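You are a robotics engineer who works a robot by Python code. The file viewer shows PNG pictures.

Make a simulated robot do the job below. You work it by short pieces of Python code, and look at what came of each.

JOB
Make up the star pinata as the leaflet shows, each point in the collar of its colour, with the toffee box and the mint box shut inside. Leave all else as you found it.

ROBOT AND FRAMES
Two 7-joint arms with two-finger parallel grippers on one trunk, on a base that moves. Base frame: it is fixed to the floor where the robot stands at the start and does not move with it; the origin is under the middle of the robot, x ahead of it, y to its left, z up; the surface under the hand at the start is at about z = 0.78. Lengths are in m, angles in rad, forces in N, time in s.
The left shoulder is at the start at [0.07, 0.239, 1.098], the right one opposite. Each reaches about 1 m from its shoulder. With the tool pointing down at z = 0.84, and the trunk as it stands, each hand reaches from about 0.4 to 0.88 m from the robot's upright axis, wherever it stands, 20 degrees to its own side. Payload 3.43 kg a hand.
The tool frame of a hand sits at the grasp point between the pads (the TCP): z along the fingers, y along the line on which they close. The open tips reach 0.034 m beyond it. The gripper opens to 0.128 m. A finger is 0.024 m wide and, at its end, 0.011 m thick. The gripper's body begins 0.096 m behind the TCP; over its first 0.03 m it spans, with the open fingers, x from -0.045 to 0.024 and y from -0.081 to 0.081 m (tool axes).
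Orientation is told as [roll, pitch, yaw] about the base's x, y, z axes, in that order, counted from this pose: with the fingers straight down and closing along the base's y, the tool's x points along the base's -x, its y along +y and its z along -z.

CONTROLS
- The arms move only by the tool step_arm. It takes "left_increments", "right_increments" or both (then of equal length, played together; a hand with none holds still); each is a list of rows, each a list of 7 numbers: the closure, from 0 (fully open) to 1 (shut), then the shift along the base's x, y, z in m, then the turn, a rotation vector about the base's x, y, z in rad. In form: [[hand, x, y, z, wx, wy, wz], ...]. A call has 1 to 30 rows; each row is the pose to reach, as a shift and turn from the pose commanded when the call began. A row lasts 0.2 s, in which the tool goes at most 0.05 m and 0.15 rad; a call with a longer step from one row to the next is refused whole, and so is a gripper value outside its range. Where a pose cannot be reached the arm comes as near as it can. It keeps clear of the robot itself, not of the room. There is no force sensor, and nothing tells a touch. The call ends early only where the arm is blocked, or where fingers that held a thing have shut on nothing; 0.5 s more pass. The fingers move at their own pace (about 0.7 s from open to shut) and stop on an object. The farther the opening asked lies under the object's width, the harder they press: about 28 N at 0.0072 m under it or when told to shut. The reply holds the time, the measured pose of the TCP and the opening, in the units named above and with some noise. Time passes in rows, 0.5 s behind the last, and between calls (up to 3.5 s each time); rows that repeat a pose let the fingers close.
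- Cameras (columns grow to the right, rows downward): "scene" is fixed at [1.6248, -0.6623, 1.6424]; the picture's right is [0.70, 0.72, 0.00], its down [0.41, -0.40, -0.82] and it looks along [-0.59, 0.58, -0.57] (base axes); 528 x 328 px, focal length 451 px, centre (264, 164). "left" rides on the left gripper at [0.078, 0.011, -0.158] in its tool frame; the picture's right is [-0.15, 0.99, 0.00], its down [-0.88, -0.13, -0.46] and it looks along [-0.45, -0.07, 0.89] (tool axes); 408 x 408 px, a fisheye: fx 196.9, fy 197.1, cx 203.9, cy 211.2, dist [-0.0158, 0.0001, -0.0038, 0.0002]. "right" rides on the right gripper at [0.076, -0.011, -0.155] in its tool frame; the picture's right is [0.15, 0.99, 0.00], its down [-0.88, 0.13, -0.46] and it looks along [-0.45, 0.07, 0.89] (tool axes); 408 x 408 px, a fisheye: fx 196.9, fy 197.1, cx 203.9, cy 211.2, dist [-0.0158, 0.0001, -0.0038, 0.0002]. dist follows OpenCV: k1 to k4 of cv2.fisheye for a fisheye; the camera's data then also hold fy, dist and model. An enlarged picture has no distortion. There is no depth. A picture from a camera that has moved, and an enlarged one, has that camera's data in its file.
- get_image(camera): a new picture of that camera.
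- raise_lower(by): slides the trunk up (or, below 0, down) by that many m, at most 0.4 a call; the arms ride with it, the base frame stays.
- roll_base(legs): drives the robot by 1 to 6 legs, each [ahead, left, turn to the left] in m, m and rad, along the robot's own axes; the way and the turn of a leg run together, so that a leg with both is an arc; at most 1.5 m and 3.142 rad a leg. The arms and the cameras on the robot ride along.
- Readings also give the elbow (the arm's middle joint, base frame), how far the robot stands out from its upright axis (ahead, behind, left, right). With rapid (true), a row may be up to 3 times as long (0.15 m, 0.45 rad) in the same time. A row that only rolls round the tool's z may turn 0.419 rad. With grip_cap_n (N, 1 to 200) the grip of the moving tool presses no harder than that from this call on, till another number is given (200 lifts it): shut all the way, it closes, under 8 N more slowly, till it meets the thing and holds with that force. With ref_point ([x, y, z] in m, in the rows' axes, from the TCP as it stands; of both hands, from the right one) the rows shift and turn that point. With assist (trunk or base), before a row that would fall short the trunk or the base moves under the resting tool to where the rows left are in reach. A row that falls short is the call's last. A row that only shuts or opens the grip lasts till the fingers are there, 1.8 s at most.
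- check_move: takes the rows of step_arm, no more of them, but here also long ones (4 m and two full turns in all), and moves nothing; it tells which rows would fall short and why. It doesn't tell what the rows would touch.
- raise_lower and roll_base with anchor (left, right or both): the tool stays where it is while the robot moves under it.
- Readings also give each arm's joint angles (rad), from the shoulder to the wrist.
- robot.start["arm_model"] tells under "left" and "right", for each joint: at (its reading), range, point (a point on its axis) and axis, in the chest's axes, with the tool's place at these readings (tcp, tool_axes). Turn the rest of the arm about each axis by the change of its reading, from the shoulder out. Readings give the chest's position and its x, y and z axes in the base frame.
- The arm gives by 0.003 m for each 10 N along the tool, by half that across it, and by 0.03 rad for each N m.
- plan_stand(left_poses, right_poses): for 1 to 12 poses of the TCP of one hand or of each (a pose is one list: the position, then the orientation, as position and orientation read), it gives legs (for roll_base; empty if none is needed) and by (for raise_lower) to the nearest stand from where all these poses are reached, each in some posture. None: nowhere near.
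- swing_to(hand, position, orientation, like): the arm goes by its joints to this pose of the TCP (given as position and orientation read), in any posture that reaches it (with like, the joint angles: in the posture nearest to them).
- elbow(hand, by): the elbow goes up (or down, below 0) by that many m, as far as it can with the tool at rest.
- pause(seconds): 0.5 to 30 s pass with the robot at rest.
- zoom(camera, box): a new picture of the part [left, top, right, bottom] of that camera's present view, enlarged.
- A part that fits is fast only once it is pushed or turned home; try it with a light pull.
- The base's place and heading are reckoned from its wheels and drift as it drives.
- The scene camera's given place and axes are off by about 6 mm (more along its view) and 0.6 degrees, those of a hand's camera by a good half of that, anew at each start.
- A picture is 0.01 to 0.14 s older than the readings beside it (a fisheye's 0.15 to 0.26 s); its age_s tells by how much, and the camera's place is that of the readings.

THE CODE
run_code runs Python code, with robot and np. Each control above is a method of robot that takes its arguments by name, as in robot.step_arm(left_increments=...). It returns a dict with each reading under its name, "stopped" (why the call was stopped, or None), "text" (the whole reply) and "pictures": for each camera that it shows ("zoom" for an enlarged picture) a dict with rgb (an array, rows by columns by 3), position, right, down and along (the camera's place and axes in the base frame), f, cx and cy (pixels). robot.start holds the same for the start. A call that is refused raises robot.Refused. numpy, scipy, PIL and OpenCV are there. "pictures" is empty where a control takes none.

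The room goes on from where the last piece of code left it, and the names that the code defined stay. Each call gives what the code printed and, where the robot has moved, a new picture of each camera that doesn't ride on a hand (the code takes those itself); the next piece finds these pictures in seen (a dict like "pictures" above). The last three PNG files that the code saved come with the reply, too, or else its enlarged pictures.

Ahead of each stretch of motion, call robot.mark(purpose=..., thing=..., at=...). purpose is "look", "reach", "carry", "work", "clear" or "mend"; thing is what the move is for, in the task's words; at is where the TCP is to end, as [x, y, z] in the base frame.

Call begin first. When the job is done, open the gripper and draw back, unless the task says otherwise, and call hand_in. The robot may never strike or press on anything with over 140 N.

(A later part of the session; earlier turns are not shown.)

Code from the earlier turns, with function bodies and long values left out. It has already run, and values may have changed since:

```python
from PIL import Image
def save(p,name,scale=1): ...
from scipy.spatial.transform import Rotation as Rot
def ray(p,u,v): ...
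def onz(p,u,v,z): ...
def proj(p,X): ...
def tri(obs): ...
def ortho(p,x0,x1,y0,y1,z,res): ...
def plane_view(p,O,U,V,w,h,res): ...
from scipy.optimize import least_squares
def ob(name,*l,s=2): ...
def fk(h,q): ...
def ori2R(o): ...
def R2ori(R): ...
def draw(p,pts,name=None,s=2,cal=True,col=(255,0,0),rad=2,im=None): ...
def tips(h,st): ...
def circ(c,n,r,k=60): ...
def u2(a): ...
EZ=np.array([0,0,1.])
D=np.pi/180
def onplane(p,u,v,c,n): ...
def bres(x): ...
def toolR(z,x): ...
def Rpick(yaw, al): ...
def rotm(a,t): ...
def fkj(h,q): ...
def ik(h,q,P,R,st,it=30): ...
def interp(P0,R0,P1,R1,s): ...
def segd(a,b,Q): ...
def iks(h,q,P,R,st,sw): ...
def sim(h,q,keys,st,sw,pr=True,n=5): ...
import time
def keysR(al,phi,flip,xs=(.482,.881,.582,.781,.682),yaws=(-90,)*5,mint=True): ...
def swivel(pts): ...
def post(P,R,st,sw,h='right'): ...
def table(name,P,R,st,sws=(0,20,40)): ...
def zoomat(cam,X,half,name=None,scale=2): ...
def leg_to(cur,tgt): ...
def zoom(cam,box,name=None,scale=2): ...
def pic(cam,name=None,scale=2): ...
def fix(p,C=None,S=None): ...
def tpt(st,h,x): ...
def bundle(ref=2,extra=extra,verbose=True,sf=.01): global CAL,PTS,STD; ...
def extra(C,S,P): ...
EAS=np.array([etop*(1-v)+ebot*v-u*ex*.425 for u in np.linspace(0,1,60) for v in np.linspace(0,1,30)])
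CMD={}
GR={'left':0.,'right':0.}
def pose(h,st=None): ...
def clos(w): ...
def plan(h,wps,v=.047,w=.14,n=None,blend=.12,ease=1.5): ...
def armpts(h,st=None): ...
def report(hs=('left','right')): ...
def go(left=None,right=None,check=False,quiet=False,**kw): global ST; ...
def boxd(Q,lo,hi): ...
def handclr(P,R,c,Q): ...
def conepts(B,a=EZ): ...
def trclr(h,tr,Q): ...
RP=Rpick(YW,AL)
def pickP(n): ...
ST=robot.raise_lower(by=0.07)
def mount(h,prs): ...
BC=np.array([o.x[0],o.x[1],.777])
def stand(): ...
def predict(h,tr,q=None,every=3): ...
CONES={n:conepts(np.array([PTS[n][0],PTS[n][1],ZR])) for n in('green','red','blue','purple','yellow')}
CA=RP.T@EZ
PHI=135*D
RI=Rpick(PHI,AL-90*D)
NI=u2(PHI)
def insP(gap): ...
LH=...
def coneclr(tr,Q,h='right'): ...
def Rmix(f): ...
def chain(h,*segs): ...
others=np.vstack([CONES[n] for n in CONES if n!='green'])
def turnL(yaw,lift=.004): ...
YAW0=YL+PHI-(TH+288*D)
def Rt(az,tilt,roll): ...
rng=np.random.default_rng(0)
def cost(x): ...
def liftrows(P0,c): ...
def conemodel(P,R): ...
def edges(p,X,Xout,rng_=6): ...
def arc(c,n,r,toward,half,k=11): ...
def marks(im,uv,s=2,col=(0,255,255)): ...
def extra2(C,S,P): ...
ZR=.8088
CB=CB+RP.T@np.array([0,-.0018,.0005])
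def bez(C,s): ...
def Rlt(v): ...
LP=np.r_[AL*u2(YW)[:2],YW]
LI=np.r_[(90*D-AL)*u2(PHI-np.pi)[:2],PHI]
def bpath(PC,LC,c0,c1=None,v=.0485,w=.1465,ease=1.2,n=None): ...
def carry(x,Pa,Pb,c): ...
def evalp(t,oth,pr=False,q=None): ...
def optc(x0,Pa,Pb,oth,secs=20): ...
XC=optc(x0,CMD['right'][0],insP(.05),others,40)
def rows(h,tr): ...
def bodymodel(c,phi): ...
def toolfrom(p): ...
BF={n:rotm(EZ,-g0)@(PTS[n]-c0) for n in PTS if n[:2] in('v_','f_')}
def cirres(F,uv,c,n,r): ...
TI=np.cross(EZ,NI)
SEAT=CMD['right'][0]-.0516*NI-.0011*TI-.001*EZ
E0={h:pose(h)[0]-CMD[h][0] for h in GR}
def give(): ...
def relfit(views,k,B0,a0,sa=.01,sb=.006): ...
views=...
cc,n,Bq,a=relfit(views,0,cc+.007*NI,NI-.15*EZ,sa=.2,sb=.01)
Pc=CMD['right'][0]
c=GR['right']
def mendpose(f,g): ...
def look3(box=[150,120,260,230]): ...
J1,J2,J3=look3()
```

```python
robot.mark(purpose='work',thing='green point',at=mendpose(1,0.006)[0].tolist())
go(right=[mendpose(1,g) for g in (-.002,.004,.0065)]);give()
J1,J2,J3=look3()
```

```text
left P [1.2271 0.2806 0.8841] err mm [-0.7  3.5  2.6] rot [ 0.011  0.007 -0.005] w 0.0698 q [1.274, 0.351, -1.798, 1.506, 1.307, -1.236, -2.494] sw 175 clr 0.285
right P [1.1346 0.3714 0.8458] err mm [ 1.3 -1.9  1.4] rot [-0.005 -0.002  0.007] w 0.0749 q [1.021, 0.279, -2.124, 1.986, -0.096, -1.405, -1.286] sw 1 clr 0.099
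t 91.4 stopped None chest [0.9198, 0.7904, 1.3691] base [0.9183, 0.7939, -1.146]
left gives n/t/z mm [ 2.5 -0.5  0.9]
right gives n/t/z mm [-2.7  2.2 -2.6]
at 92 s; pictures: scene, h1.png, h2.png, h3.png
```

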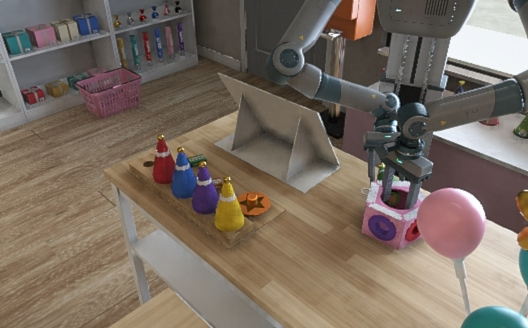

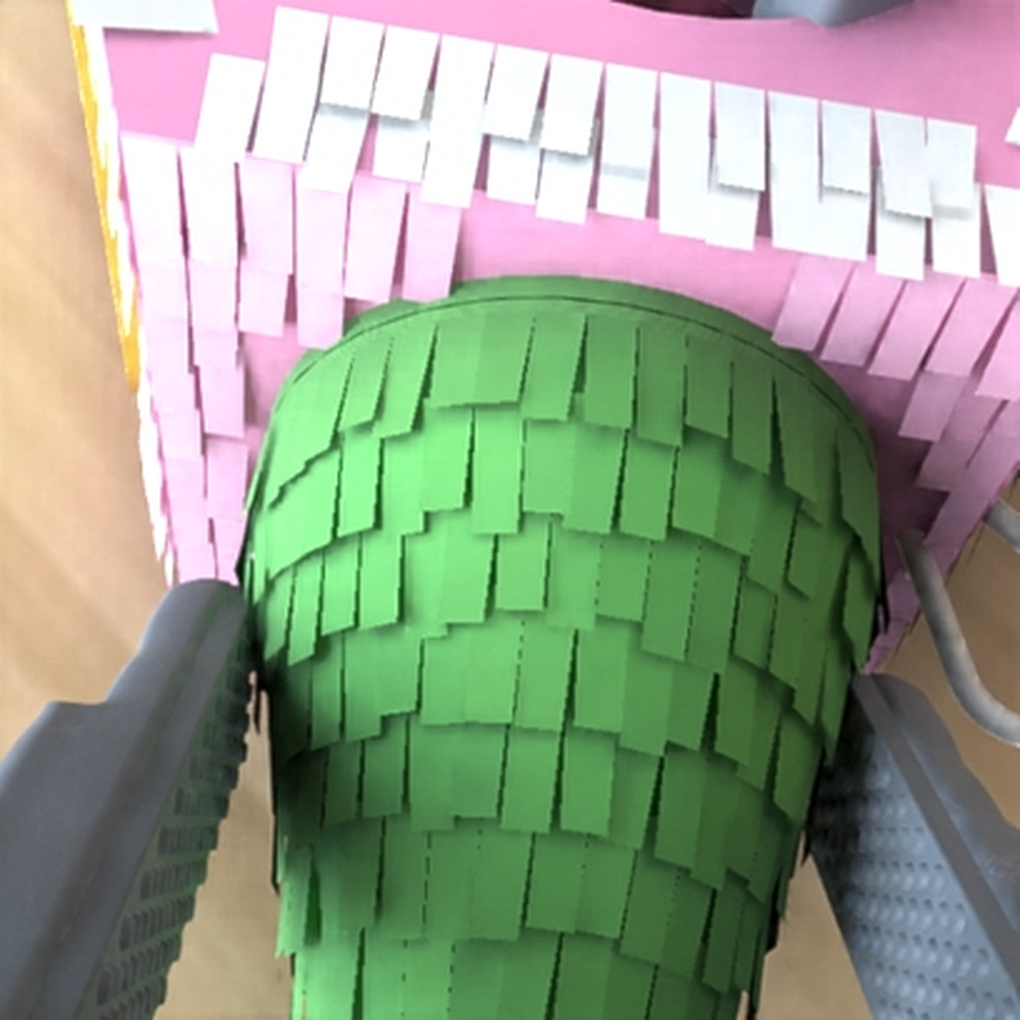

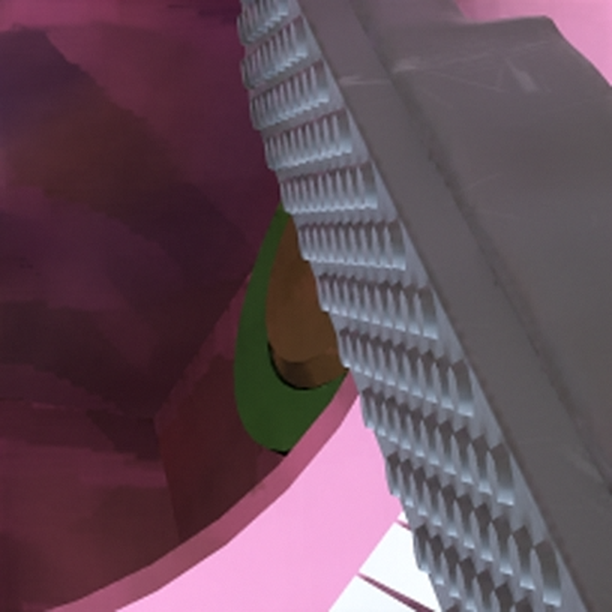

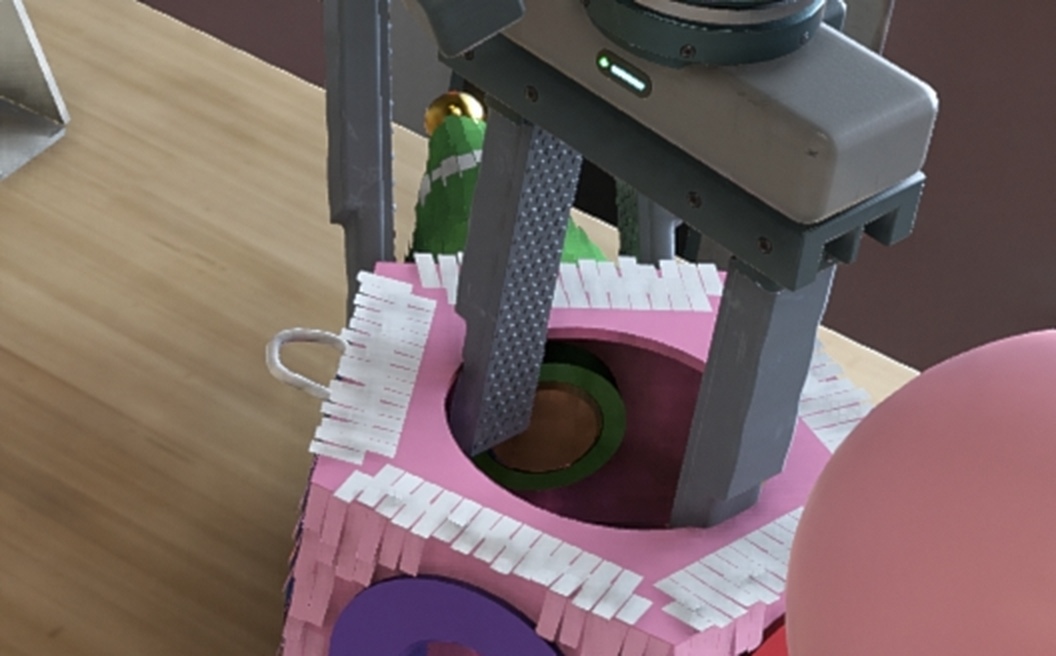

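```python
def R2lt(R,yaw0):
    z=R[:,2];t=np.arccos(-z[2]);v=z[:2]/max(np.linalg.norm(z[:2]),1e-9)*t;R0=Rot.from_rotvec([v[1],-v[0],0]).as_matrix().T@R;y=np.arctan2(-R0[1,0],-R0[0,0]);return np.r_[v,y+2*np.pi*np.round((yaw0-y)/2/np.pi)]
def evalb(t,oth,pr=False,q=None):
    q=np.array(ST['right_joint angles'] if q is None else q);st=stand();m=[];own=conepts(BC+.0775*NI+.05*EZ,NI)
    for P,R,c in t:
        q,e,pts=ik('right',q,P,R,st,8)
        m.append([handclr(P,R,c,EAS[::2]),handclr(P,R,c,LH[120:]),2.51-q[3],min(segd(pts[3],pts[5],EAS[::2]),segd(pts[1],pts[3],EAS[::2])),-e,handclr(P,R,c,oth),handclr(P,R,c,own)])
    m=np.array(m)
    if pr: print(np.round(m.T*1000).astype(int))
    return m.min(0)
def back(x,Pa,La,Pb,Lb=None,c=clos(.089),c1=None): return bpath([Pa,x[3:6],x[0:3],Pb],[La,x[9:12],x[6:9],LP if Lb is None else Lb],c,c1)
def optb(x0,Pa,La,Pb,oth,secs=20,Lb=None):
    sc=np.array([.03]*6+[.15]*6);t0=time.time()
    def cost(x):
        t=back(x,Pa,La,Pb,Lb);T=bpath.T;m=evalb(t,oth);ln=np.linalg.norm(np.diff([a[0] for a in t],axis=0),axis=1).sum()
        return T*.05+ln+max(0,T-28.7)+100*(max(0,.05-m[0])+max(0,.045-m[1])+.2*max(0,.1-m[2])+max(0,.095-m[3])-5*m[4]+max(0,.03-m[5])+max(0,.012-m[6]))
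    bx,bc=x0,cost(x0)
    while time.time()-t0<secs:
        x=bx+sc*rng.normal(size=12)*rng.choice([.1,.3,1])*(rng.random(12)<.6);cc=cost(x)
        if cc<bc: bx,bc=x,cc
    print(bx,bc);return bx
Pm,Rm,c=mendpose(1,0.001)
rel=[(Pm,Rm,c),(Pm,Rm,clos(.082)),(Pm+.012*NI+.008*EZ,Rm,clos(.089)),(Pm+.025*NI+.035*EZ,Rm,clos(.089))]
eR=np.array([-.0008,.002,.0008]);dB=np.array([-.0008,-.0012,0])
def pre(n): return pickP(n)+dB-eR+[0,0,.17]
La=R2lt(Rm,PHI);print(La,LI)
x0=XC.copy();x0[:3]=[.97,.1,1.2]
XB=optb(x0,rel[-1][0],La,pre('yellow'),others,25);tb=back(XB,rel[-1][0],La,pre('yellow'));print(len(tb),evalb(tb,others,True))
q=predict('right',rel+tb,every=6);predict('right',[(pickP('yellow')+[0,0,z],RP,0) for z in (.12,.08,.04,0)],q)
```

```text
[ 0.5862 -0.5862  2.3562] [ 0.7035 -0.7035  2.3562]
[ 0.969   0.0417  1.1608  1.004   0.5527  1.2754  0.4315 -0.8287  0.1431 -0.3572  0.5875  1.0251] 2.172780420152429
[[  88  107  115  119  121  123  127  132  135  135  129  118  104   88   73   60   51   55   71   90  107  114  118  114  109  109  113  119  127  129]
 [  70   73   78   72   63   54   49   46   45   52   60   69   80   94  112  131  133  135  140  148  158  166  170  177  183  187  192  198  203  199]
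 [ 361  274  206  157  124  106  100  105  117  134  155  178  203  230  259  290  324  362  404  449  499  553  611  672  735  800  866  933 1001 1030]
 [ 110  120  129  138  147  157  167  178  189  199  209  216  221  224  224  222  218  213  207  199  191  182  173  164  155  146  138  131  124  121]
 [   0    0    0    0    0    0    0    0    0    0    0    0    0    0    0    0    0    0    0    0    0    0    0    0    0    0    0    0    0    0]
 [ 394  405  416  429  441  451  459  461  460  449  426  400  373  346  319  292  266  241  217  194  172  152  131  112   94   77   63   51   42   39]
 [  25   43   68   94  123  150  176  197  215  231  246  261  277  289  292  294  296  301  306  314  324  336  347  358  363  366  371  366  360  357]]
30 [ 0.0513  0.0451  0.1003  0.1103 -0.      0.0392  0.0249]
0 e 0.000 [ 1.02  0.28 -2.12  1.97 -0.08 -1.39 -1.28] sw 1 clr 0.100
6 e 0.000 [ 1.1   0.35 -1.89  2.3   0.34 -1.59 -1.22] sw -6 clr 0.129
12 e 0.000 [ 1.2   0.42 -1.33  2.39  1.2  -1.84 -0.67] sw -18 clr 0.189
18 e 0.000 [ 1.25  0.63 -1.15  2.25  1.23 -1.9  -0.2 ] sw -20 clr 0.224
24 e 0.000 [ 1.1   0.76 -1.06  2.01  0.84 -1.68  0.19] sw -21 clr 0.191
30 e 0.000 [ 0.93  0.68 -0.91  1.64  0.58 -1.46  0.73] sw -28 clr 0.138
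33 e 0.000 [ 0.9   0.6  -0.84  1.48  0.52 -1.46  0.97] sw -32 clr 0.121
0 e 0.000 [ 0.84  0.58 -0.86  1.43  0.47 -1.37  0.98] sw -32 clr 0.100
3 e 0.000 [ 0.75  0.5  -0.9   1.19  0.38 -1.12  0.99] sw -31 clr 0.036
at 92 s; pictures: none, as the robot has not moved
```

```python
robot.mark(purpose='clear',thing='green point',at=rel[-1][0].tolist())
ok=go(right=rel,quiet=True)
K1=zoom('right',[150,70,260,180],'h1.png',1.5)
def hold(h,n): return [(CMD[h][0],CMD[h][1],GR[h])]*n
tl=hold('left',3)+turnL(YAW0+72*D)
go(left=tl,right=tb,check=True)
if ok and robot.check_move(right_increments=rows('right',tb))['text'].startswith('every'):
    robot.mark(purpose='reach',thing='yellow point',at=pickP('yellow').tolist())
    go(left=tl,right=tb)
R5=pic('right','r.png');S5=zoomat('scene',BC+[-.05,-.03,.05],45,'s.png',2)
```

```text
30 rows every row is in reach
left P [1.2282 0.2772 0.8824] err mm [0.4 0.1 0.9] rot [-0.002 -0.006  0.001] w 0.0698 q [1.189, 0.367, -1.663, 1.515, 1.21, -1.332, -1.255] sw -178 clr 0.283
right P [ 0.9286 -0.0539  1.0188] err mm [-0.4  1.4  2.9] rot [ 0.002 -0.003 -0.001] w 0.0885 q [1.035, 0.684, -1.089, 1.51, 0.641, -1.386, 1.115] sw -20 clr 0.159
t 100.5 stopped None chest [0.9183, 0.7893, 1.3686] base [0.9183, 0.7939, -1.146]
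at 101 s; pictures: scene, h1.png, r.png, s.png
```

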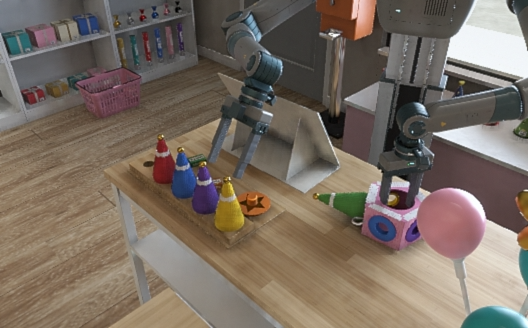

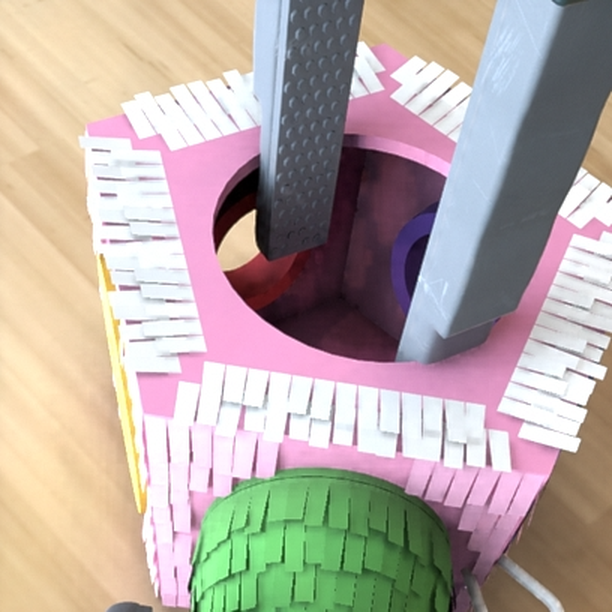

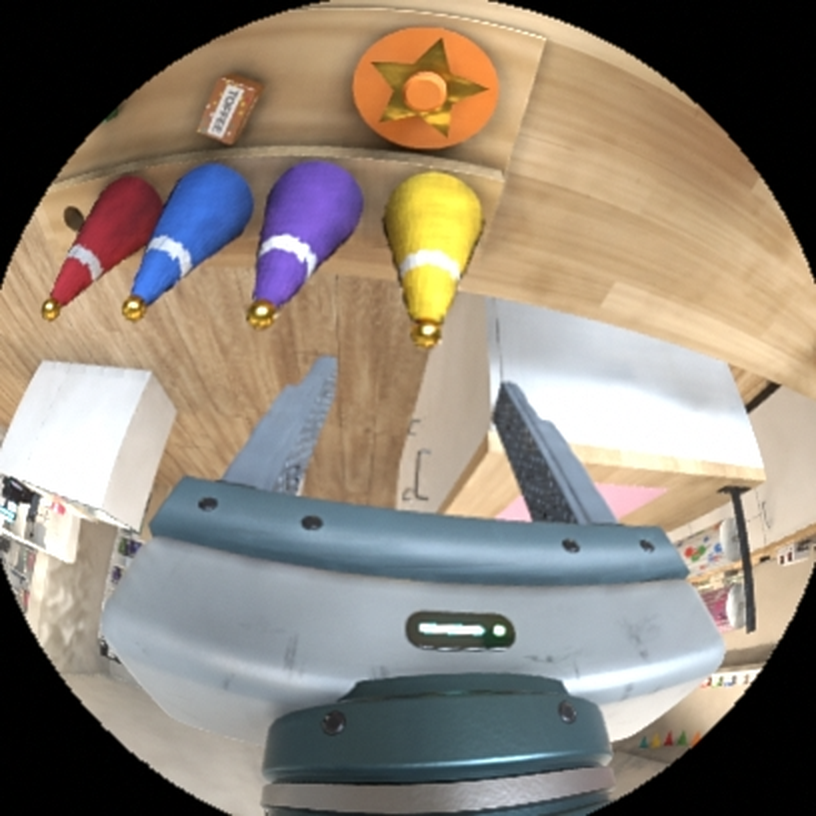

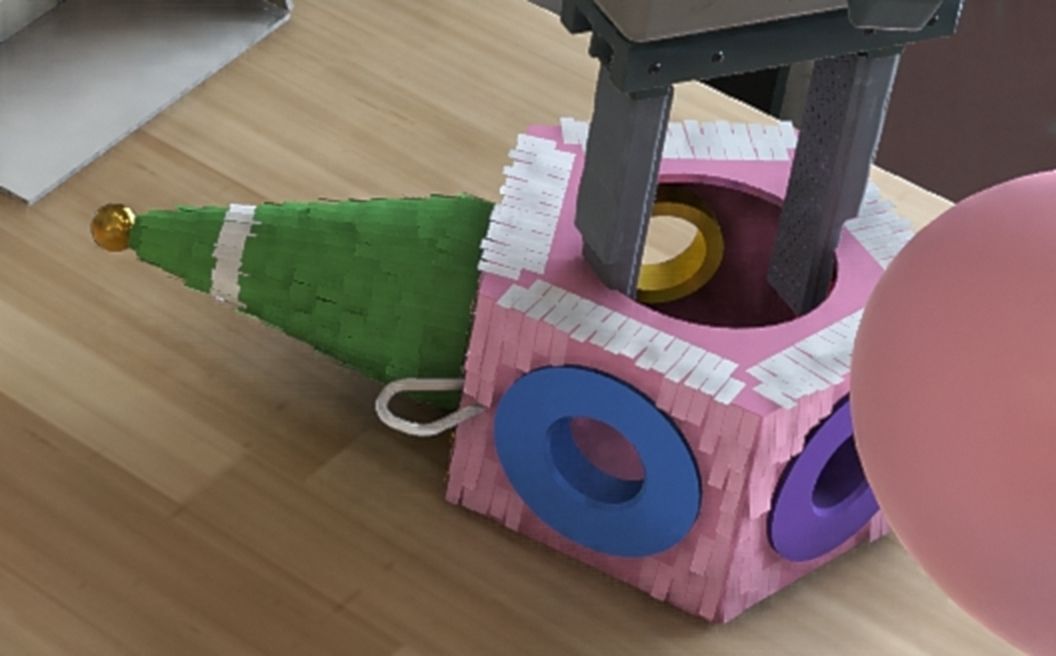

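```python
ST=robot.elbow(hand='right',by=0.13);report()
def basefit(n,show=True):
    c=np.array([*PTS[n][:2],ZR]);p=zoomat('right',c+[0,0,.05],55);X=arc(c,EZ,.04,fix(p)['position']-c,62,11);uv=edges(p,X,X,8);F=fix(p)
    Q=np.array([onz(F,u,v,ZR) for u,v in uv]);o=least_squares(lambda x:(np.linalg.norm(Q[:,:2]-x,axis=1)-.04)/.0004,c[:2],loss='soft_l1')
    Pt,_=toolfrom(p);print(n,'base seen - map',np.round((o.x-c[:2])*1000,1),'res',np.round(o.fun,1),'cam tool err',np.round((Pt-CMD['right'][0])*1000,1))
    if show: Image.fromarray(marks(draw(p,np.vstack([X,PTS[n]])),uv)).save('h1.png')
    return np.r_[o.x-c[:2],0],Pt-CMD['right'][0]
d,e=basefit('yellow')
predict('right',[(pickP('yellow')+[0,0,z],RP,0) for z in (.12,.08,.04,0)])
print(trclr('right',[(pickP('yellow')+[0,0,z],RP,clos(.089)) for z in (.12,.08,.04,0)],EAS))
```

```text
left P [1.2282 0.2772 0.8824] err mm [0.4 0.1 0.9] rot [-0.001 -0.004  0.003] w 0.0698 q [1.19, 0.367, -1.662, 1.517, 1.211, -1.333, -1.253] sw -178 clr 0.283
right P [ 0.9281 -0.0549  1.0176] err mm [-0.9  0.4  1.7] rot [-0.001 -0.003  0.001] w 0.0885 q [1.518, 0.714, -1.902, 1.51, 0.929, -1.054, 1.463] sw 16 clr 0.238
t 104.9 stopped None chest [0.9185, 0.7901, 1.3689] base [0.9182, 0.7939, -1.146]
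yellow base seen - map [-2.1 -0.1] res [ -0.5   2.6  -3.3  -7.6   3.    2.7   2.   -9.4 -11.8   0.4   0.1] cam tool err [-2.   2.3  2.2]
0 e 0.000 [ 1.43  0.67 -1.92  1.43  0.87 -0.99  1.5 ] sw 17 clr 0.201
3 e 0.000 [ 1.24  0.56 -1.94  1.19  0.77 -0.82  1.55] sw 20 clr 0.126
[103  98 100 100]
at 105 s; pictures: scene, h1.png
```

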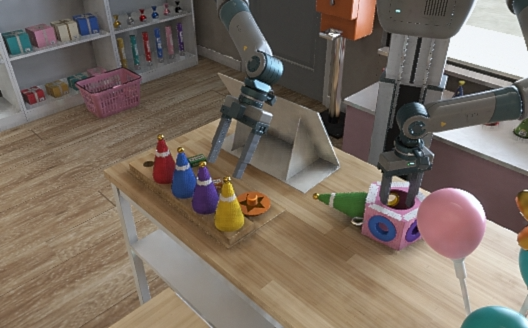

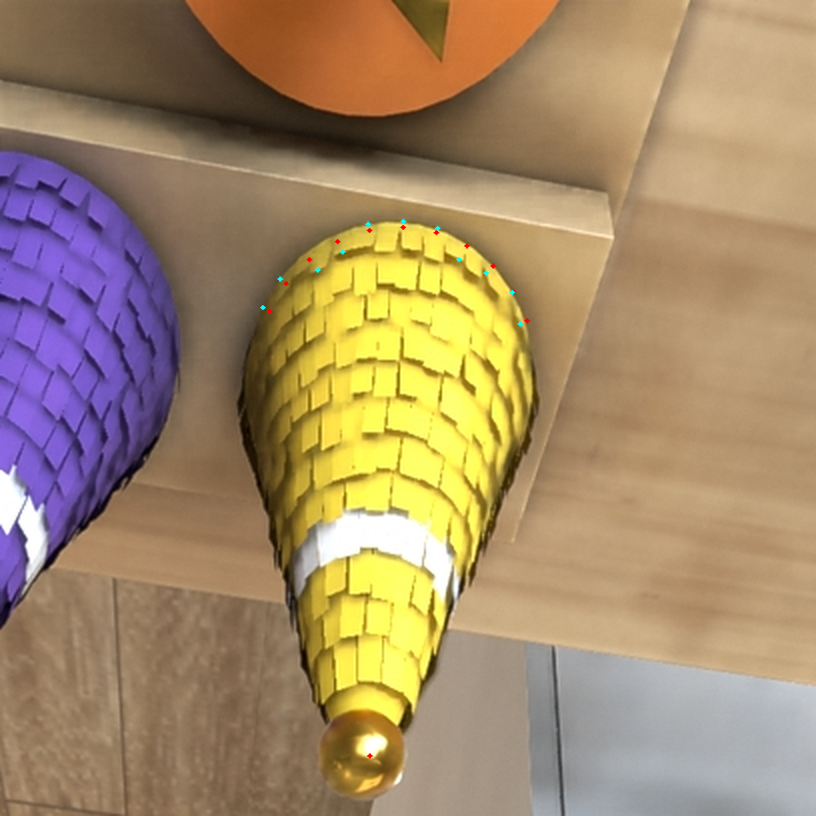

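```python
def grab(n,off,w=.066,lo=.076,hi=.080,at=None):
    P=pickP(n)+np.array(off);Pa=CMD['right'][0];H=Pa[2]-P[2]
    zs=[H-.015,H-.05,H-.09,.045,.022,.008,0];fs=[.3,.7,1,1,1,1,1]
    t=[(np.r_[Pa[:2]+(P-Pa)[:2]*f,P[2]+z],RP,clos(.089)) for z,f in zip(zs,fs)]+[(P,RP,clos(w))]
    if not go(right=t): return False
    if not lo<ST['right_grip_width']<hi: print('odd width');return False
    robot.mark(purpose='carry',thing=n+' point',at=(SEAT if at is None else at).tolist())
    return go(right=liftrows(P,GR['right']))
ok=grab('yellow',[.001,-.0018,-.0015])
def inhand():
    H1=zoom('right',[140,120,300,280]);P,R=toolfrom(H1);H3=zoomat('scene',P+R@(CB+.06*CA),42)
    draw(H3,np.vstack([conemodel(P,R),tips('right',ST)]),'h3.png',s=2);draw(H1,conemodel(P,R),'h1.png');return H1,H3
inhand();
```

```text
left P [1.2284 0.2772 0.8823] err mm [0.6 0.1 0.8] rot [-0.001 -0.004  0.001] w 0.0698 q [1.189, 0.367, -1.663, 1.517, 1.21, -1.333, -1.255] sw -178 clr 0.284
right P [ 0.929  -0.0527  0.8464] err mm [-1.   1.2  1.2] rot [ 0.001 -0.005  0.001] w 0.0786 q [1.244, 0.578, -1.927, 1.21, 0.759, -0.822, 1.552] sw 19 clr 0.127
t 109.7 stopped None chest [0.9192, 0.7895, 1.3702] base [0.9183, 0.7939, -1.146]
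left P [1.2284 0.2772 0.8824] err mm [0.6 0.1 0.9] rot [-0.002 -0.006  0.001] w 0.0698 q [1.192, 0.365, -1.67, 1.515, 1.213, -1.328, -1.253] sw -178 clr 0.282
right P [ 0.9271 -0.0535  1.0469] err mm [-2.9  0.4  1.7] rot [ 0.003 -0.004  0.001] w 0.0786 q [1.566, 0.73, -1.899, 1.543, 0.967, -1.087, 1.443] sw 15 clr 0.260
t 111.6 stopped None chest [0.9189, 0.7893, 1.3685] base [0.9183, 0.7939, -1.146]
at 112 s; pictures: scene, h3.png, h1.png
```

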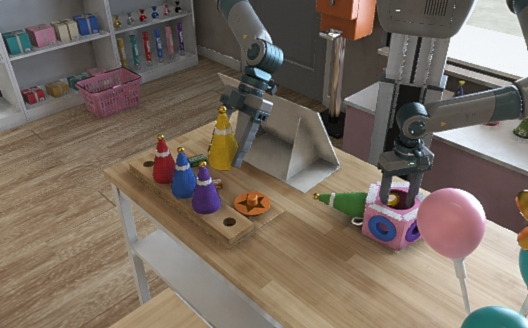

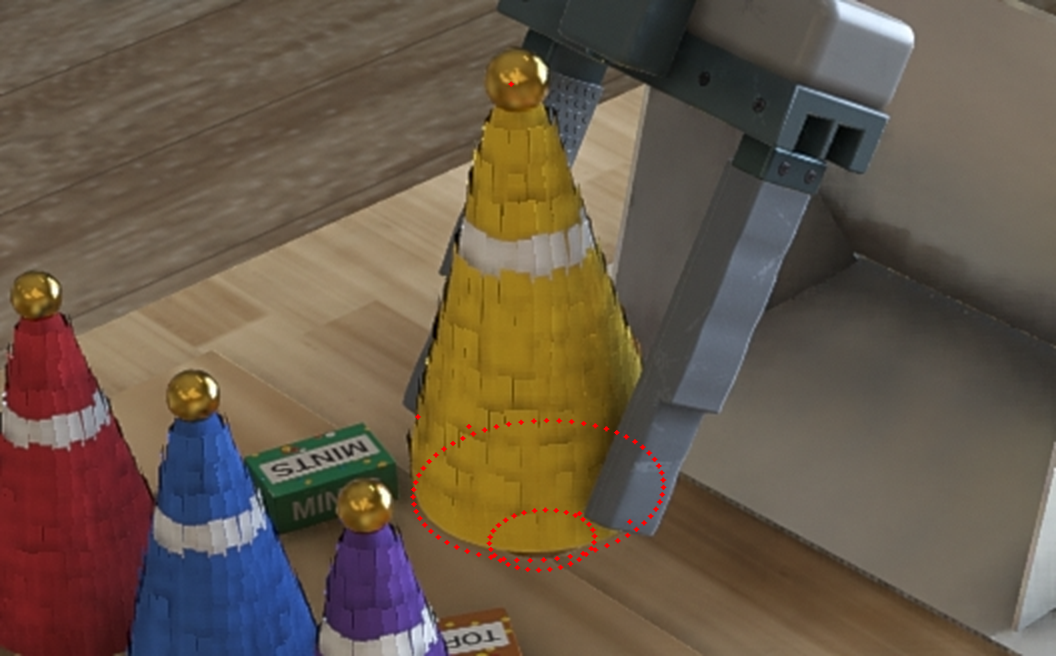

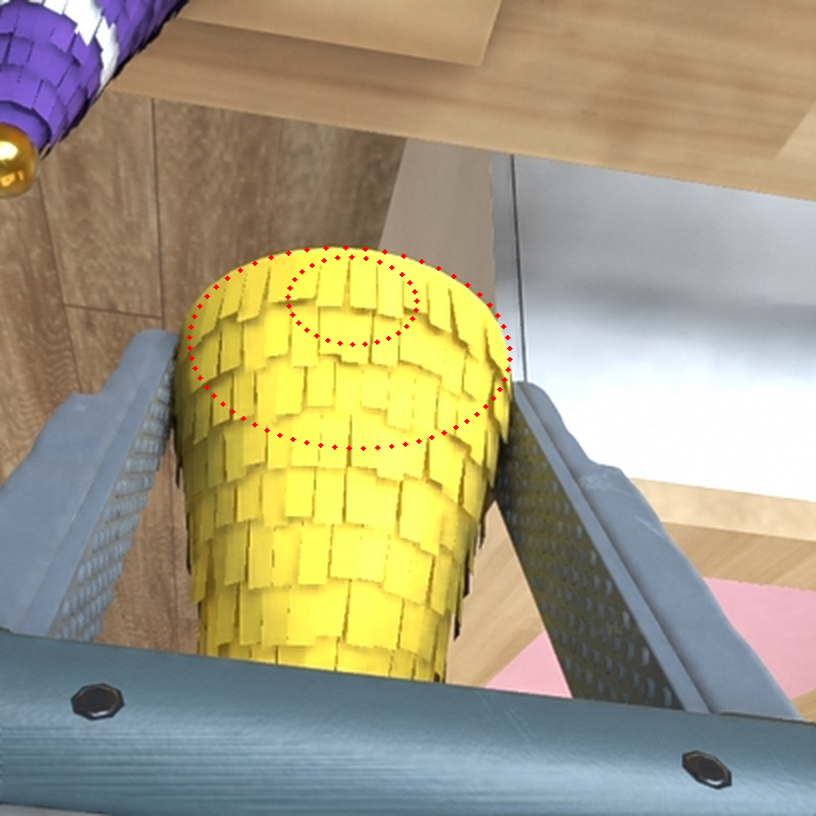

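```python
def star(ks): return [conepts(BC+.0775*u2(PHI+72*D*k)+.05*EZ,u2(PHI+72*D*k)) for k in ks]
others=np.vstack([CONES[n] for n in('red','blue','purple')]+star([1]))
PRE=SEAT+.05*NI
XY=optc(XB.copy(),CMD['right'][0],PRE,others,40);tr=carry(XY,CMD['right'][0],PRE,GR['right']);print(len(tr),evalp(tr,others,True));predict('right',tr,every=6)
go(right=tr[:30],check=True)
```

```text
[ 0.9854  0.0556  1.2441  0.9862  0.5071  1.2381  0.9422 -0.9311  0.0613 -0.1033  1.183   0.8979] 2.77213290651942
[[142 136 131 130 134 141 151 151 134 115  99  89  76  69  68  73  84  95 106 112 114 113 107 106  98  90  85  81  74  65  61]
 [210 211 207 205 206 210 194 177 162 149 134 123 108  96  88  79  68  63  56  51  51  52  57  66  67  70  77  76  75  79  82]
 [955 871 793 721 655 593 538 488 444 405 370 339 310 282 254 226 199 172 147 125 109 101 101 112 136 174 227 295 380 479 527]
 [260 261 264 269 276 285 296 306 317 326 333 338 340 339 335 328 317 305 291 278 266 255 244 230 213 195 177 160 144 132 128]
 [  0   0   0   0   0   0   0   0   0   0   0   0   0   0   0   0   0   0   0   0   0   0   0   0   0   0   0   0   0   0   0]
 [ 76  95 114 133 153 174 195 218 240 263 274 273 270 265 260 253 244 234 223 210 196 181 165 148 131 115  99  85  74  64  61]
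 [394 388 382 375 367 355 343 331 321 309 296 285 275 262 248 235 222 208 193 178 161 143 125 107  90  74  59  48  39  30  26]]
31 [ 0.0609  0.0505  0.1008  0.1275 -0.      0.0606  0.0263]
0 e 0.000 [ 1.57  0.73 -1.9   1.56  0.96 -1.06  1.41] sw 15 clr 0.260
6 e 0.000 [ 1.8   0.9  -2.    1.97  1.02 -0.91  0.74] sw 15 clr 0.296
12 e 0.000 [ 1.98  0.86 -2.05  2.2   1.46 -0.9  -0.06] sw 18 clr 0.340
18 e 0.000 [ 1.84  0.65 -2.08  2.36  1.33 -0.82 -0.54] sw 22 clr 0.291
24 e 0.000 [ 1.48  0.34 -2.25  2.37  0.38 -1.16 -0.6 ] sw 23 clr 0.213
30 e 0.000 [ 1.17  0.03 -2.56  1.98 -0.16 -1.62 -0.79] sw 26 clr 0.128
30 rows every row is in reach
at 114 s; pictures: scene
```

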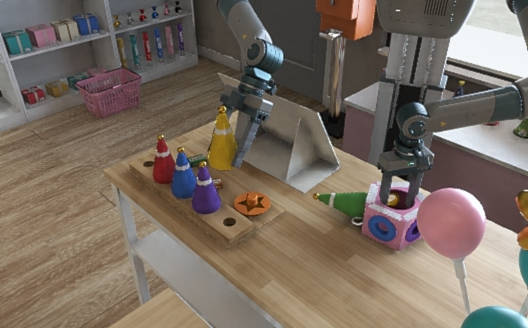

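```python
XY=optc(XY,CMD['right'][0],PRE,others,40)
def carry30(x,Pa,Pb,c,Lb=None):
    t=bpath([Pa,x[0:3],x[3:6],Pb],[LP,x[6:9],x[9:12],LI if Lb is None else Lb],c)
    return t if len(t)<=30 else bpath([Pa,x[0:3],x[3:6],Pb],[LP,x[6:9],x[9:12],LI if Lb is None else Lb],c,n=30,ease=.9)
tr=carry30(XY,CMD['right'][0],PRE,GR['right']);m=evalp(tr,others,True);print(bpath.T,m)
chk=robot.check_move(right_increments=rows('right',tr))['text'];print(chk)
def prelook():
    H1=zoom('right',[150,105,260,215],'h1.png',2.5);H3=zoomat('scene',BC+.07*NI+[0,0,.075],40,'h3.png',3);return H1,H3
if m[0]>.045 and m[1]>.04 and chk.startswith('every'):
    go(right=tr);H1,H3=prelook()
```

```text
[ 0.9862  0.0609  1.2345  0.9761  0.4981  1.214   0.987  -0.9202  0.0803 -0.0338  1.1715  0.8485] 2.627999129147489
[[141 133 128 127 130 136 145 141 122 102  85  74  61  55  59  70  81  93 102 105 102  95  95  94  86  81  78  74  65  61]
 [212 210 205 204 205 206 187 169 155 139 126 112  97  86  78  67  61  57  52  52  54  60  66  69  71  79  77  76  79  82]
 [942 857 779 706 639 577 520 469 424 383 347 314 283 253 224 195 168 144 123 108 100 101 112 136 172 223 289 369 465 527]
 [260 260 262 266 272 280 289 299 308 316 321 324 324 320 314 304 293 280 267 255 246 237 224 209 192 175 159 145 133 127]
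 [  0   0   0   0   0   0   0   0   0   0   0   0   0   0   0   0   0   0   0   0   0   0   0   0   0   0   0   0   0   0]
 [ 78  97 116 135 154 175 197 220 243 265 264 262 257 251 245 237 226 216 204 191 177 161 146 130 114 100  86  74  65  61]
 [393 386 379 371 361 348 335 323 311 297 283 271 259 244 230 217 202 187 173 157 141 123 106  90  74  61  49  40  31  26]]
29.092203068272898 [ 0.0551  0.0519  0.1001  0.1273 -0.      0.0606  0.0263]
every row is in reach
left P [1.2286 0.278  0.884 ] err mm [0.8 0.9 2.5] rot [-0.001 -0.004  0.001] w 0.0698 q [1.194, 0.363, -1.674, 1.511, 1.216, -1.325, -1.255] sw -178 clr 0.283
right P [1.1131 0.394  0.8404] err mm [0.2 1.3 0.3] rot [-0.    -0.006  0.002] w 0.0787 q [0.941, 0.281, -2.218, 1.991, -0.363, -1.524, -1.192] sw -0 clr 0.088
t 122.9 stopped None chest [0.9201, 0.7911, 1.369] base [0.9183, 0.7939, -1.146]
at 123 s; pictures: scene, h1.png, h3.png
```

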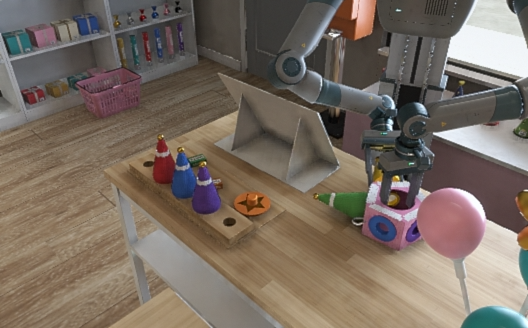

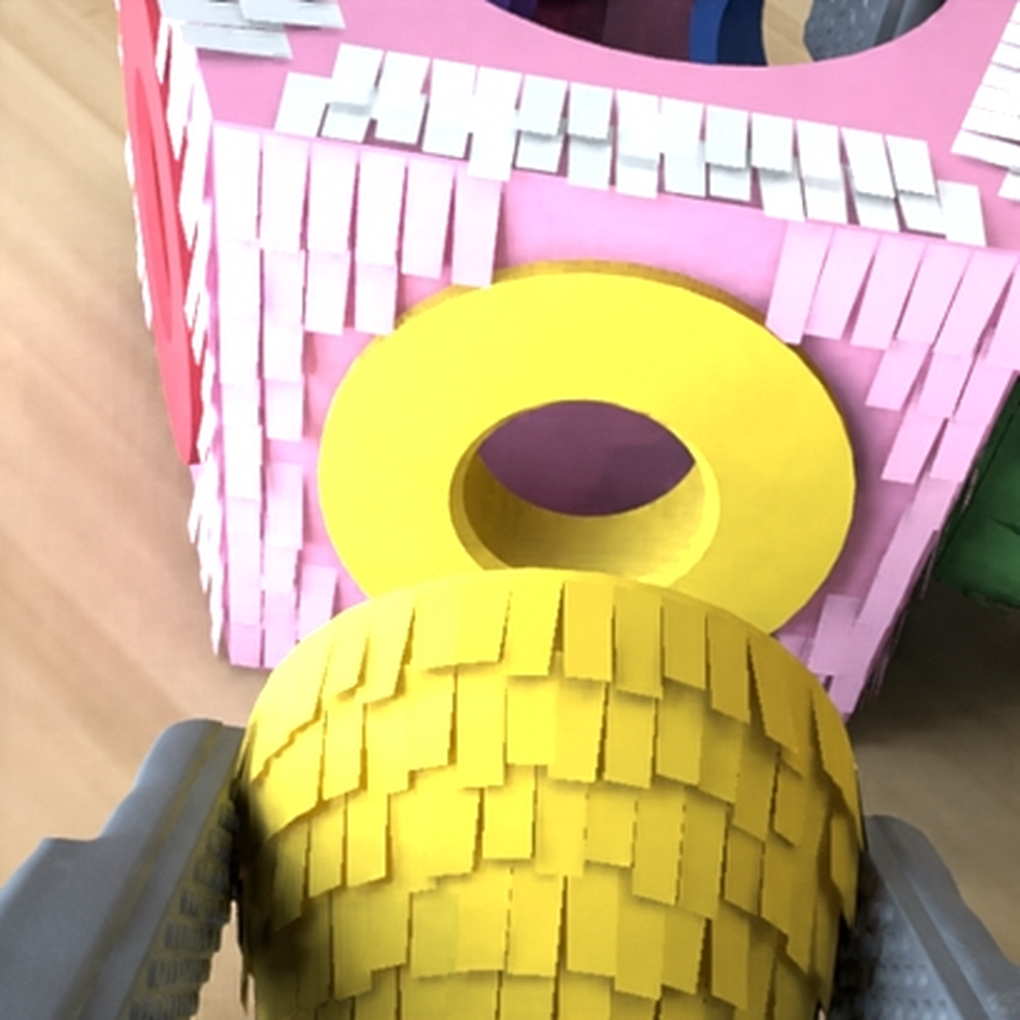

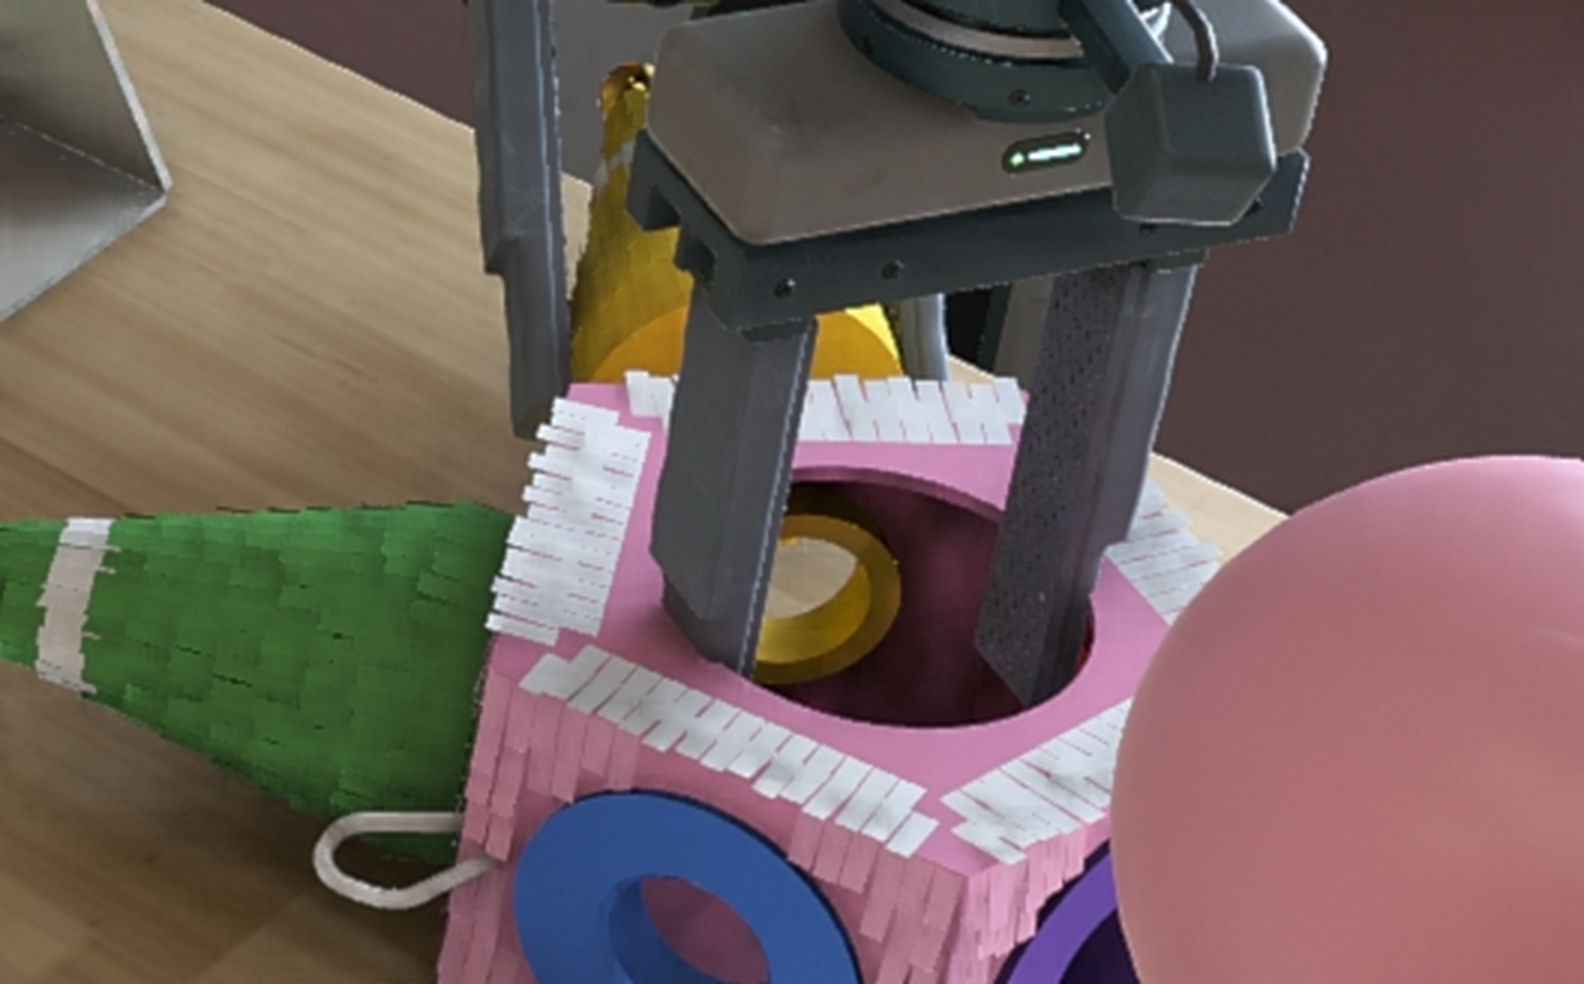

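```python
def measure(fr,collar,hole,base,fs=None,bs=None,ball=None,CBx=None):
    v=[(H1,2.5,dict(feat={k:x for k,x in zip(('f_g_y','f_g_b','f_y_g','f_b_g','v_gy'),fr) if x},collar=collar,hole=hole,base=base))]
    if fs:
        d=dict(feat={k:x for k,x in zip(('v_bg','v_pb','v_rp','f_g_y','f_b_g','f_b_p','f_p_b','f_p_r','f_r_p'),fs) if x})
        if bs: d['base']=bs
        if ball: d['ball']=ball
        v.append((H3,3,d))
    P,R=toolfrom(H1);b=CB if CBx is None else CBx;relfit(v[:1],0,P+R@b,R@CA);return relfit(v,0,P+R@b,R@CA,sa=.02)
cc,n,Bq,a=measure([(342,44),(926,141),(346,29),(951,152),(214,122)],[(319,470),(856,490),(590,273),(368,597),(775,632)],[(449,497),(720,510),(585,397)],[(550,568),(400,590),(700,600),(352,608),(765,632)],
[(571,383),(492,669),(971,879),(1013,444),(651,434),(598,636),(588,645),(927,791),(941,801)],[(686,305),(635,333),(595,378),(847,315),(880,342),(900,373)],(634,99))
```

```text
rms 0.42 max 1.8 body [1.2296 0.2777 0.7776] phi 134.93 tilt [ 0.0012 -0.0007] cam [ 0.1 -0.3 -1.5 -1.1  1.8 -0.1]
cone yaw 134.99 pitch -0.12 base gap/lat/up mm [50.9 -1.5 -1.8] tip [-1.6 -1.8]
rms 0.48 max 1.7 body [1.2283 0.2782 0.7778] phi 135.35 tilt [0.0005 0.0006] cam [-1.9 -0.4 -1.3 -2.7  3.8  4.6]
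cone yaw 135.19 pitch -0.35 base gap/lat/up mm [50.9 -1.4 -1.7] tip [-1.4 -1.6]
at 123 s; pictures: none, as the robot has not moved
```

```python
def insert(cc,n,Bq,R=None,deep=-.010):
    global SEATk,E0
    R=RI if R is None else R;c=GR['right'];SEATk=CMD['right'][0]+cc-Bq;print('seat shift',np.round((SEATk-SEAT)*1000,1))
    E0={h:pose(h)[0]-CMD[h][0] for h in GR}
    ok=go(right=[(SEATk+g*n,R,c) for g in (.040,.027,.019,.012,.005,-.001,-.006,deep)],quiet=True);give()
    zoom('right',[150,135,260,245],'h0.png',1.5)
    if ok: go(right=[(SEATk+g*n,R,c) for g in (-.001,.0055)]);give()
    zoom('right',[150,135,260,245],'h1.png',1.5);zoomat('scene',BC+.09*NI+[0,0,.07],35,'h3.png',1.5)
robot.mark(purpose='work',thing='yellow point',at=(CMD['right'][0]+cc-Bq).tolist())
insert(cc,NI,Bq)
```

```text
seat shift [-0.2 -1.4  1.7]
left gives n/t/z mm [-4.9 -0.1 -0.3]
right gives n/t/z mm [ 5.2 -0.2 -0.1]
left P [1.2256 0.2795 0.8832] err mm [-2.2  2.4  1.7] rot [0.007 0.008 0.006] w 0.0698 q [1.192, 0.365, -1.669, 1.511, 1.227, -1.323, -1.255] sw -178 clr 0.285
right P [1.1451 0.3596 0.8443] err mm [ 0.9 -0.2  2.5] rot [ 0.002 -0.001  0.   ] w 0.0786 q [0.984, 0.267, -2.164, 1.913, -0.295, -1.424, -1.208] sw 2 clr 0.093
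t 126.8 stopped None chest [0.9202, 0.7911, 1.3691] base [0.9183, 0.7939, -1.146]
left gives n/t/z mm [ 3.2  1.1 -0.8]
right gives n/t/z mm [-1.6  0.6  2.2]
at 127 s; pictures: scene, h0.png, h1.png, h3.png
```

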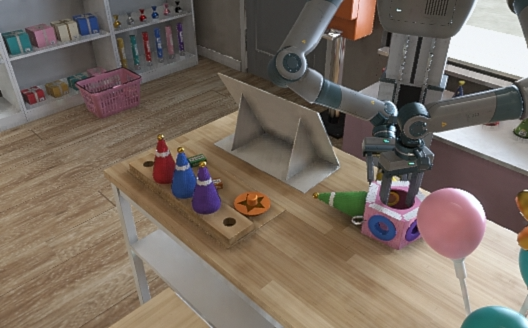

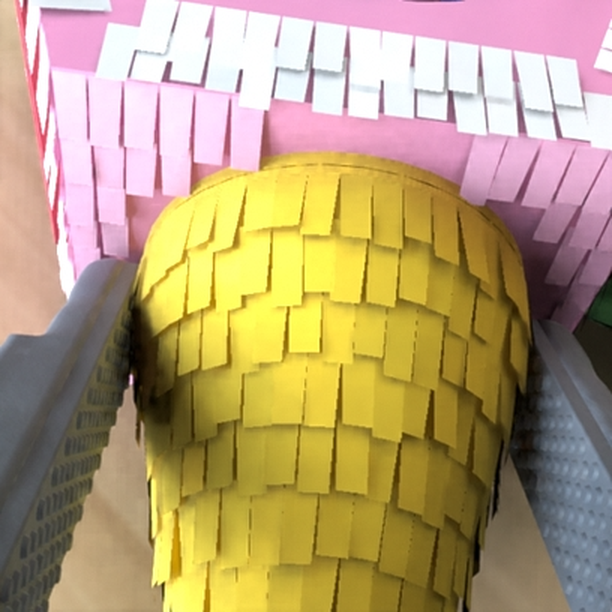

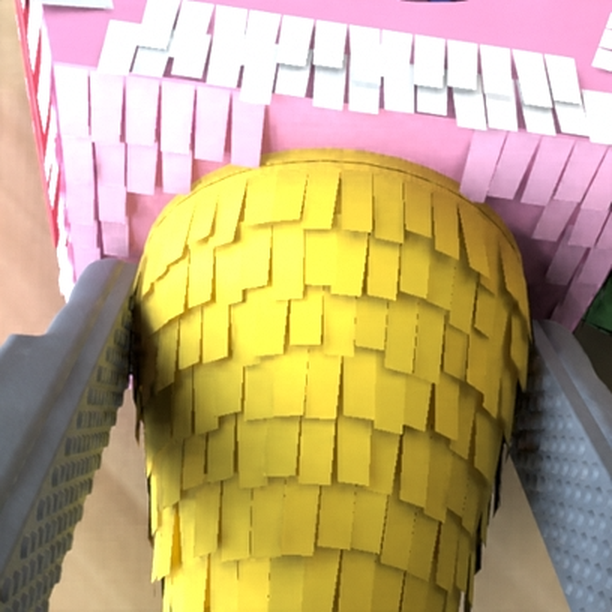

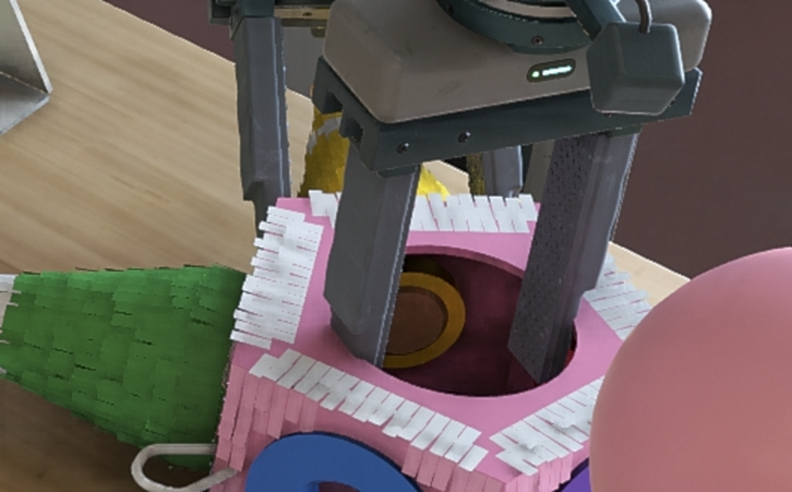

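```python
def relrows(R=None):
    R=RI if R is None else R;Pm=SEATk+.001*NI
    return [(Pm,R,GR['right']),(Pm,R,clos(.089)),(Pm+.012*NI+.008*EZ,R,clos(.089)),(Pm+.025*NI+.035*EZ,R,clos(.089))]
rel=relrows();others=np.vstack([CONES[n] for n in('red','blue','purple')])
x0=XC.copy();x0[0]+=.06
XBr=optb(x0,rel[-1][0],LI,pre('red'),others,40);tb=back(XBr,rel[-1][0],LI,pre('red'));print(len(tb),evalb(tb,others,True))
q=predict('right',rel+tb,every=11)
L5=pic('left');draw(L5,circ(BC,EZ,.235,90),'l.png');
```

```text
[ 0.7881  0.1578  1.2351  1.0271  0.4969  1.153   0.2807 -0.0747 -0.5018 -0.4869  0.2424  1.1318] 2.351088980064436
[[ 79  94 107 109 106 100  95  95  99 104 107  90  67  50  50  56  65  72  61  54  52  62  82 108 133 140 125 117 121 119]
 [ 70  71  70  60  55  48  46  45  50  62  74  87 105 128 155 184 215 241 254 267 283 303 324 346 367 391 412 433 452 460]
 [429 340 269 214 174 144 124 111 104 100 100 104 112 124 140 161 187 218 255 297 344 396 454 517 586 662 745 837 942 990]
 [101 107 113 118 123 127 131 135 140 145 152 159 167 176 184 192 200 209 217 226 237 246 252 252 248 240 226 208 185 174]
 [  0   0   0   0   0   0   0   0   0   0   0   0   0   0   0   0   0   0   0   0   0   0   0   0   0   0   0   0   0   0]
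 [439 442 445 449 453 457 460 463 464 462 450 427 403 379 354 331 308 288 269 248 230 213 189 167 148 123  93  64  42  39]
 [ 20  34  52  73  95 114 133 152 170 189 209 231 254 278 303 319 336 353 369 386 403 422 442 464 488 512 538 554 569 575]]
30 [ 0.0497  0.0449  0.1002  0.1007 -0.      0.0391  0.0198]
0 e 0.000 [ 0.98  0.27 -2.16  1.89 -0.29 -1.4  -1.2 ] sw 3 clr 0.094
11 e 0.000 [ 1.07  0.41 -1.46  2.4   0.86 -1.87 -0.83] sw -19 clr 0.135
22 e 0.000 [ 1.04  0.96 -0.87  2.25  1.35 -1.92  0.05] sw -22 clr 0.217
33 e 0.000 [ 0.65  1.13 -0.68  1.52  0.87 -1.11  0.69] sw -13 clr 0.174
at 129 s; pictures: l.png
```

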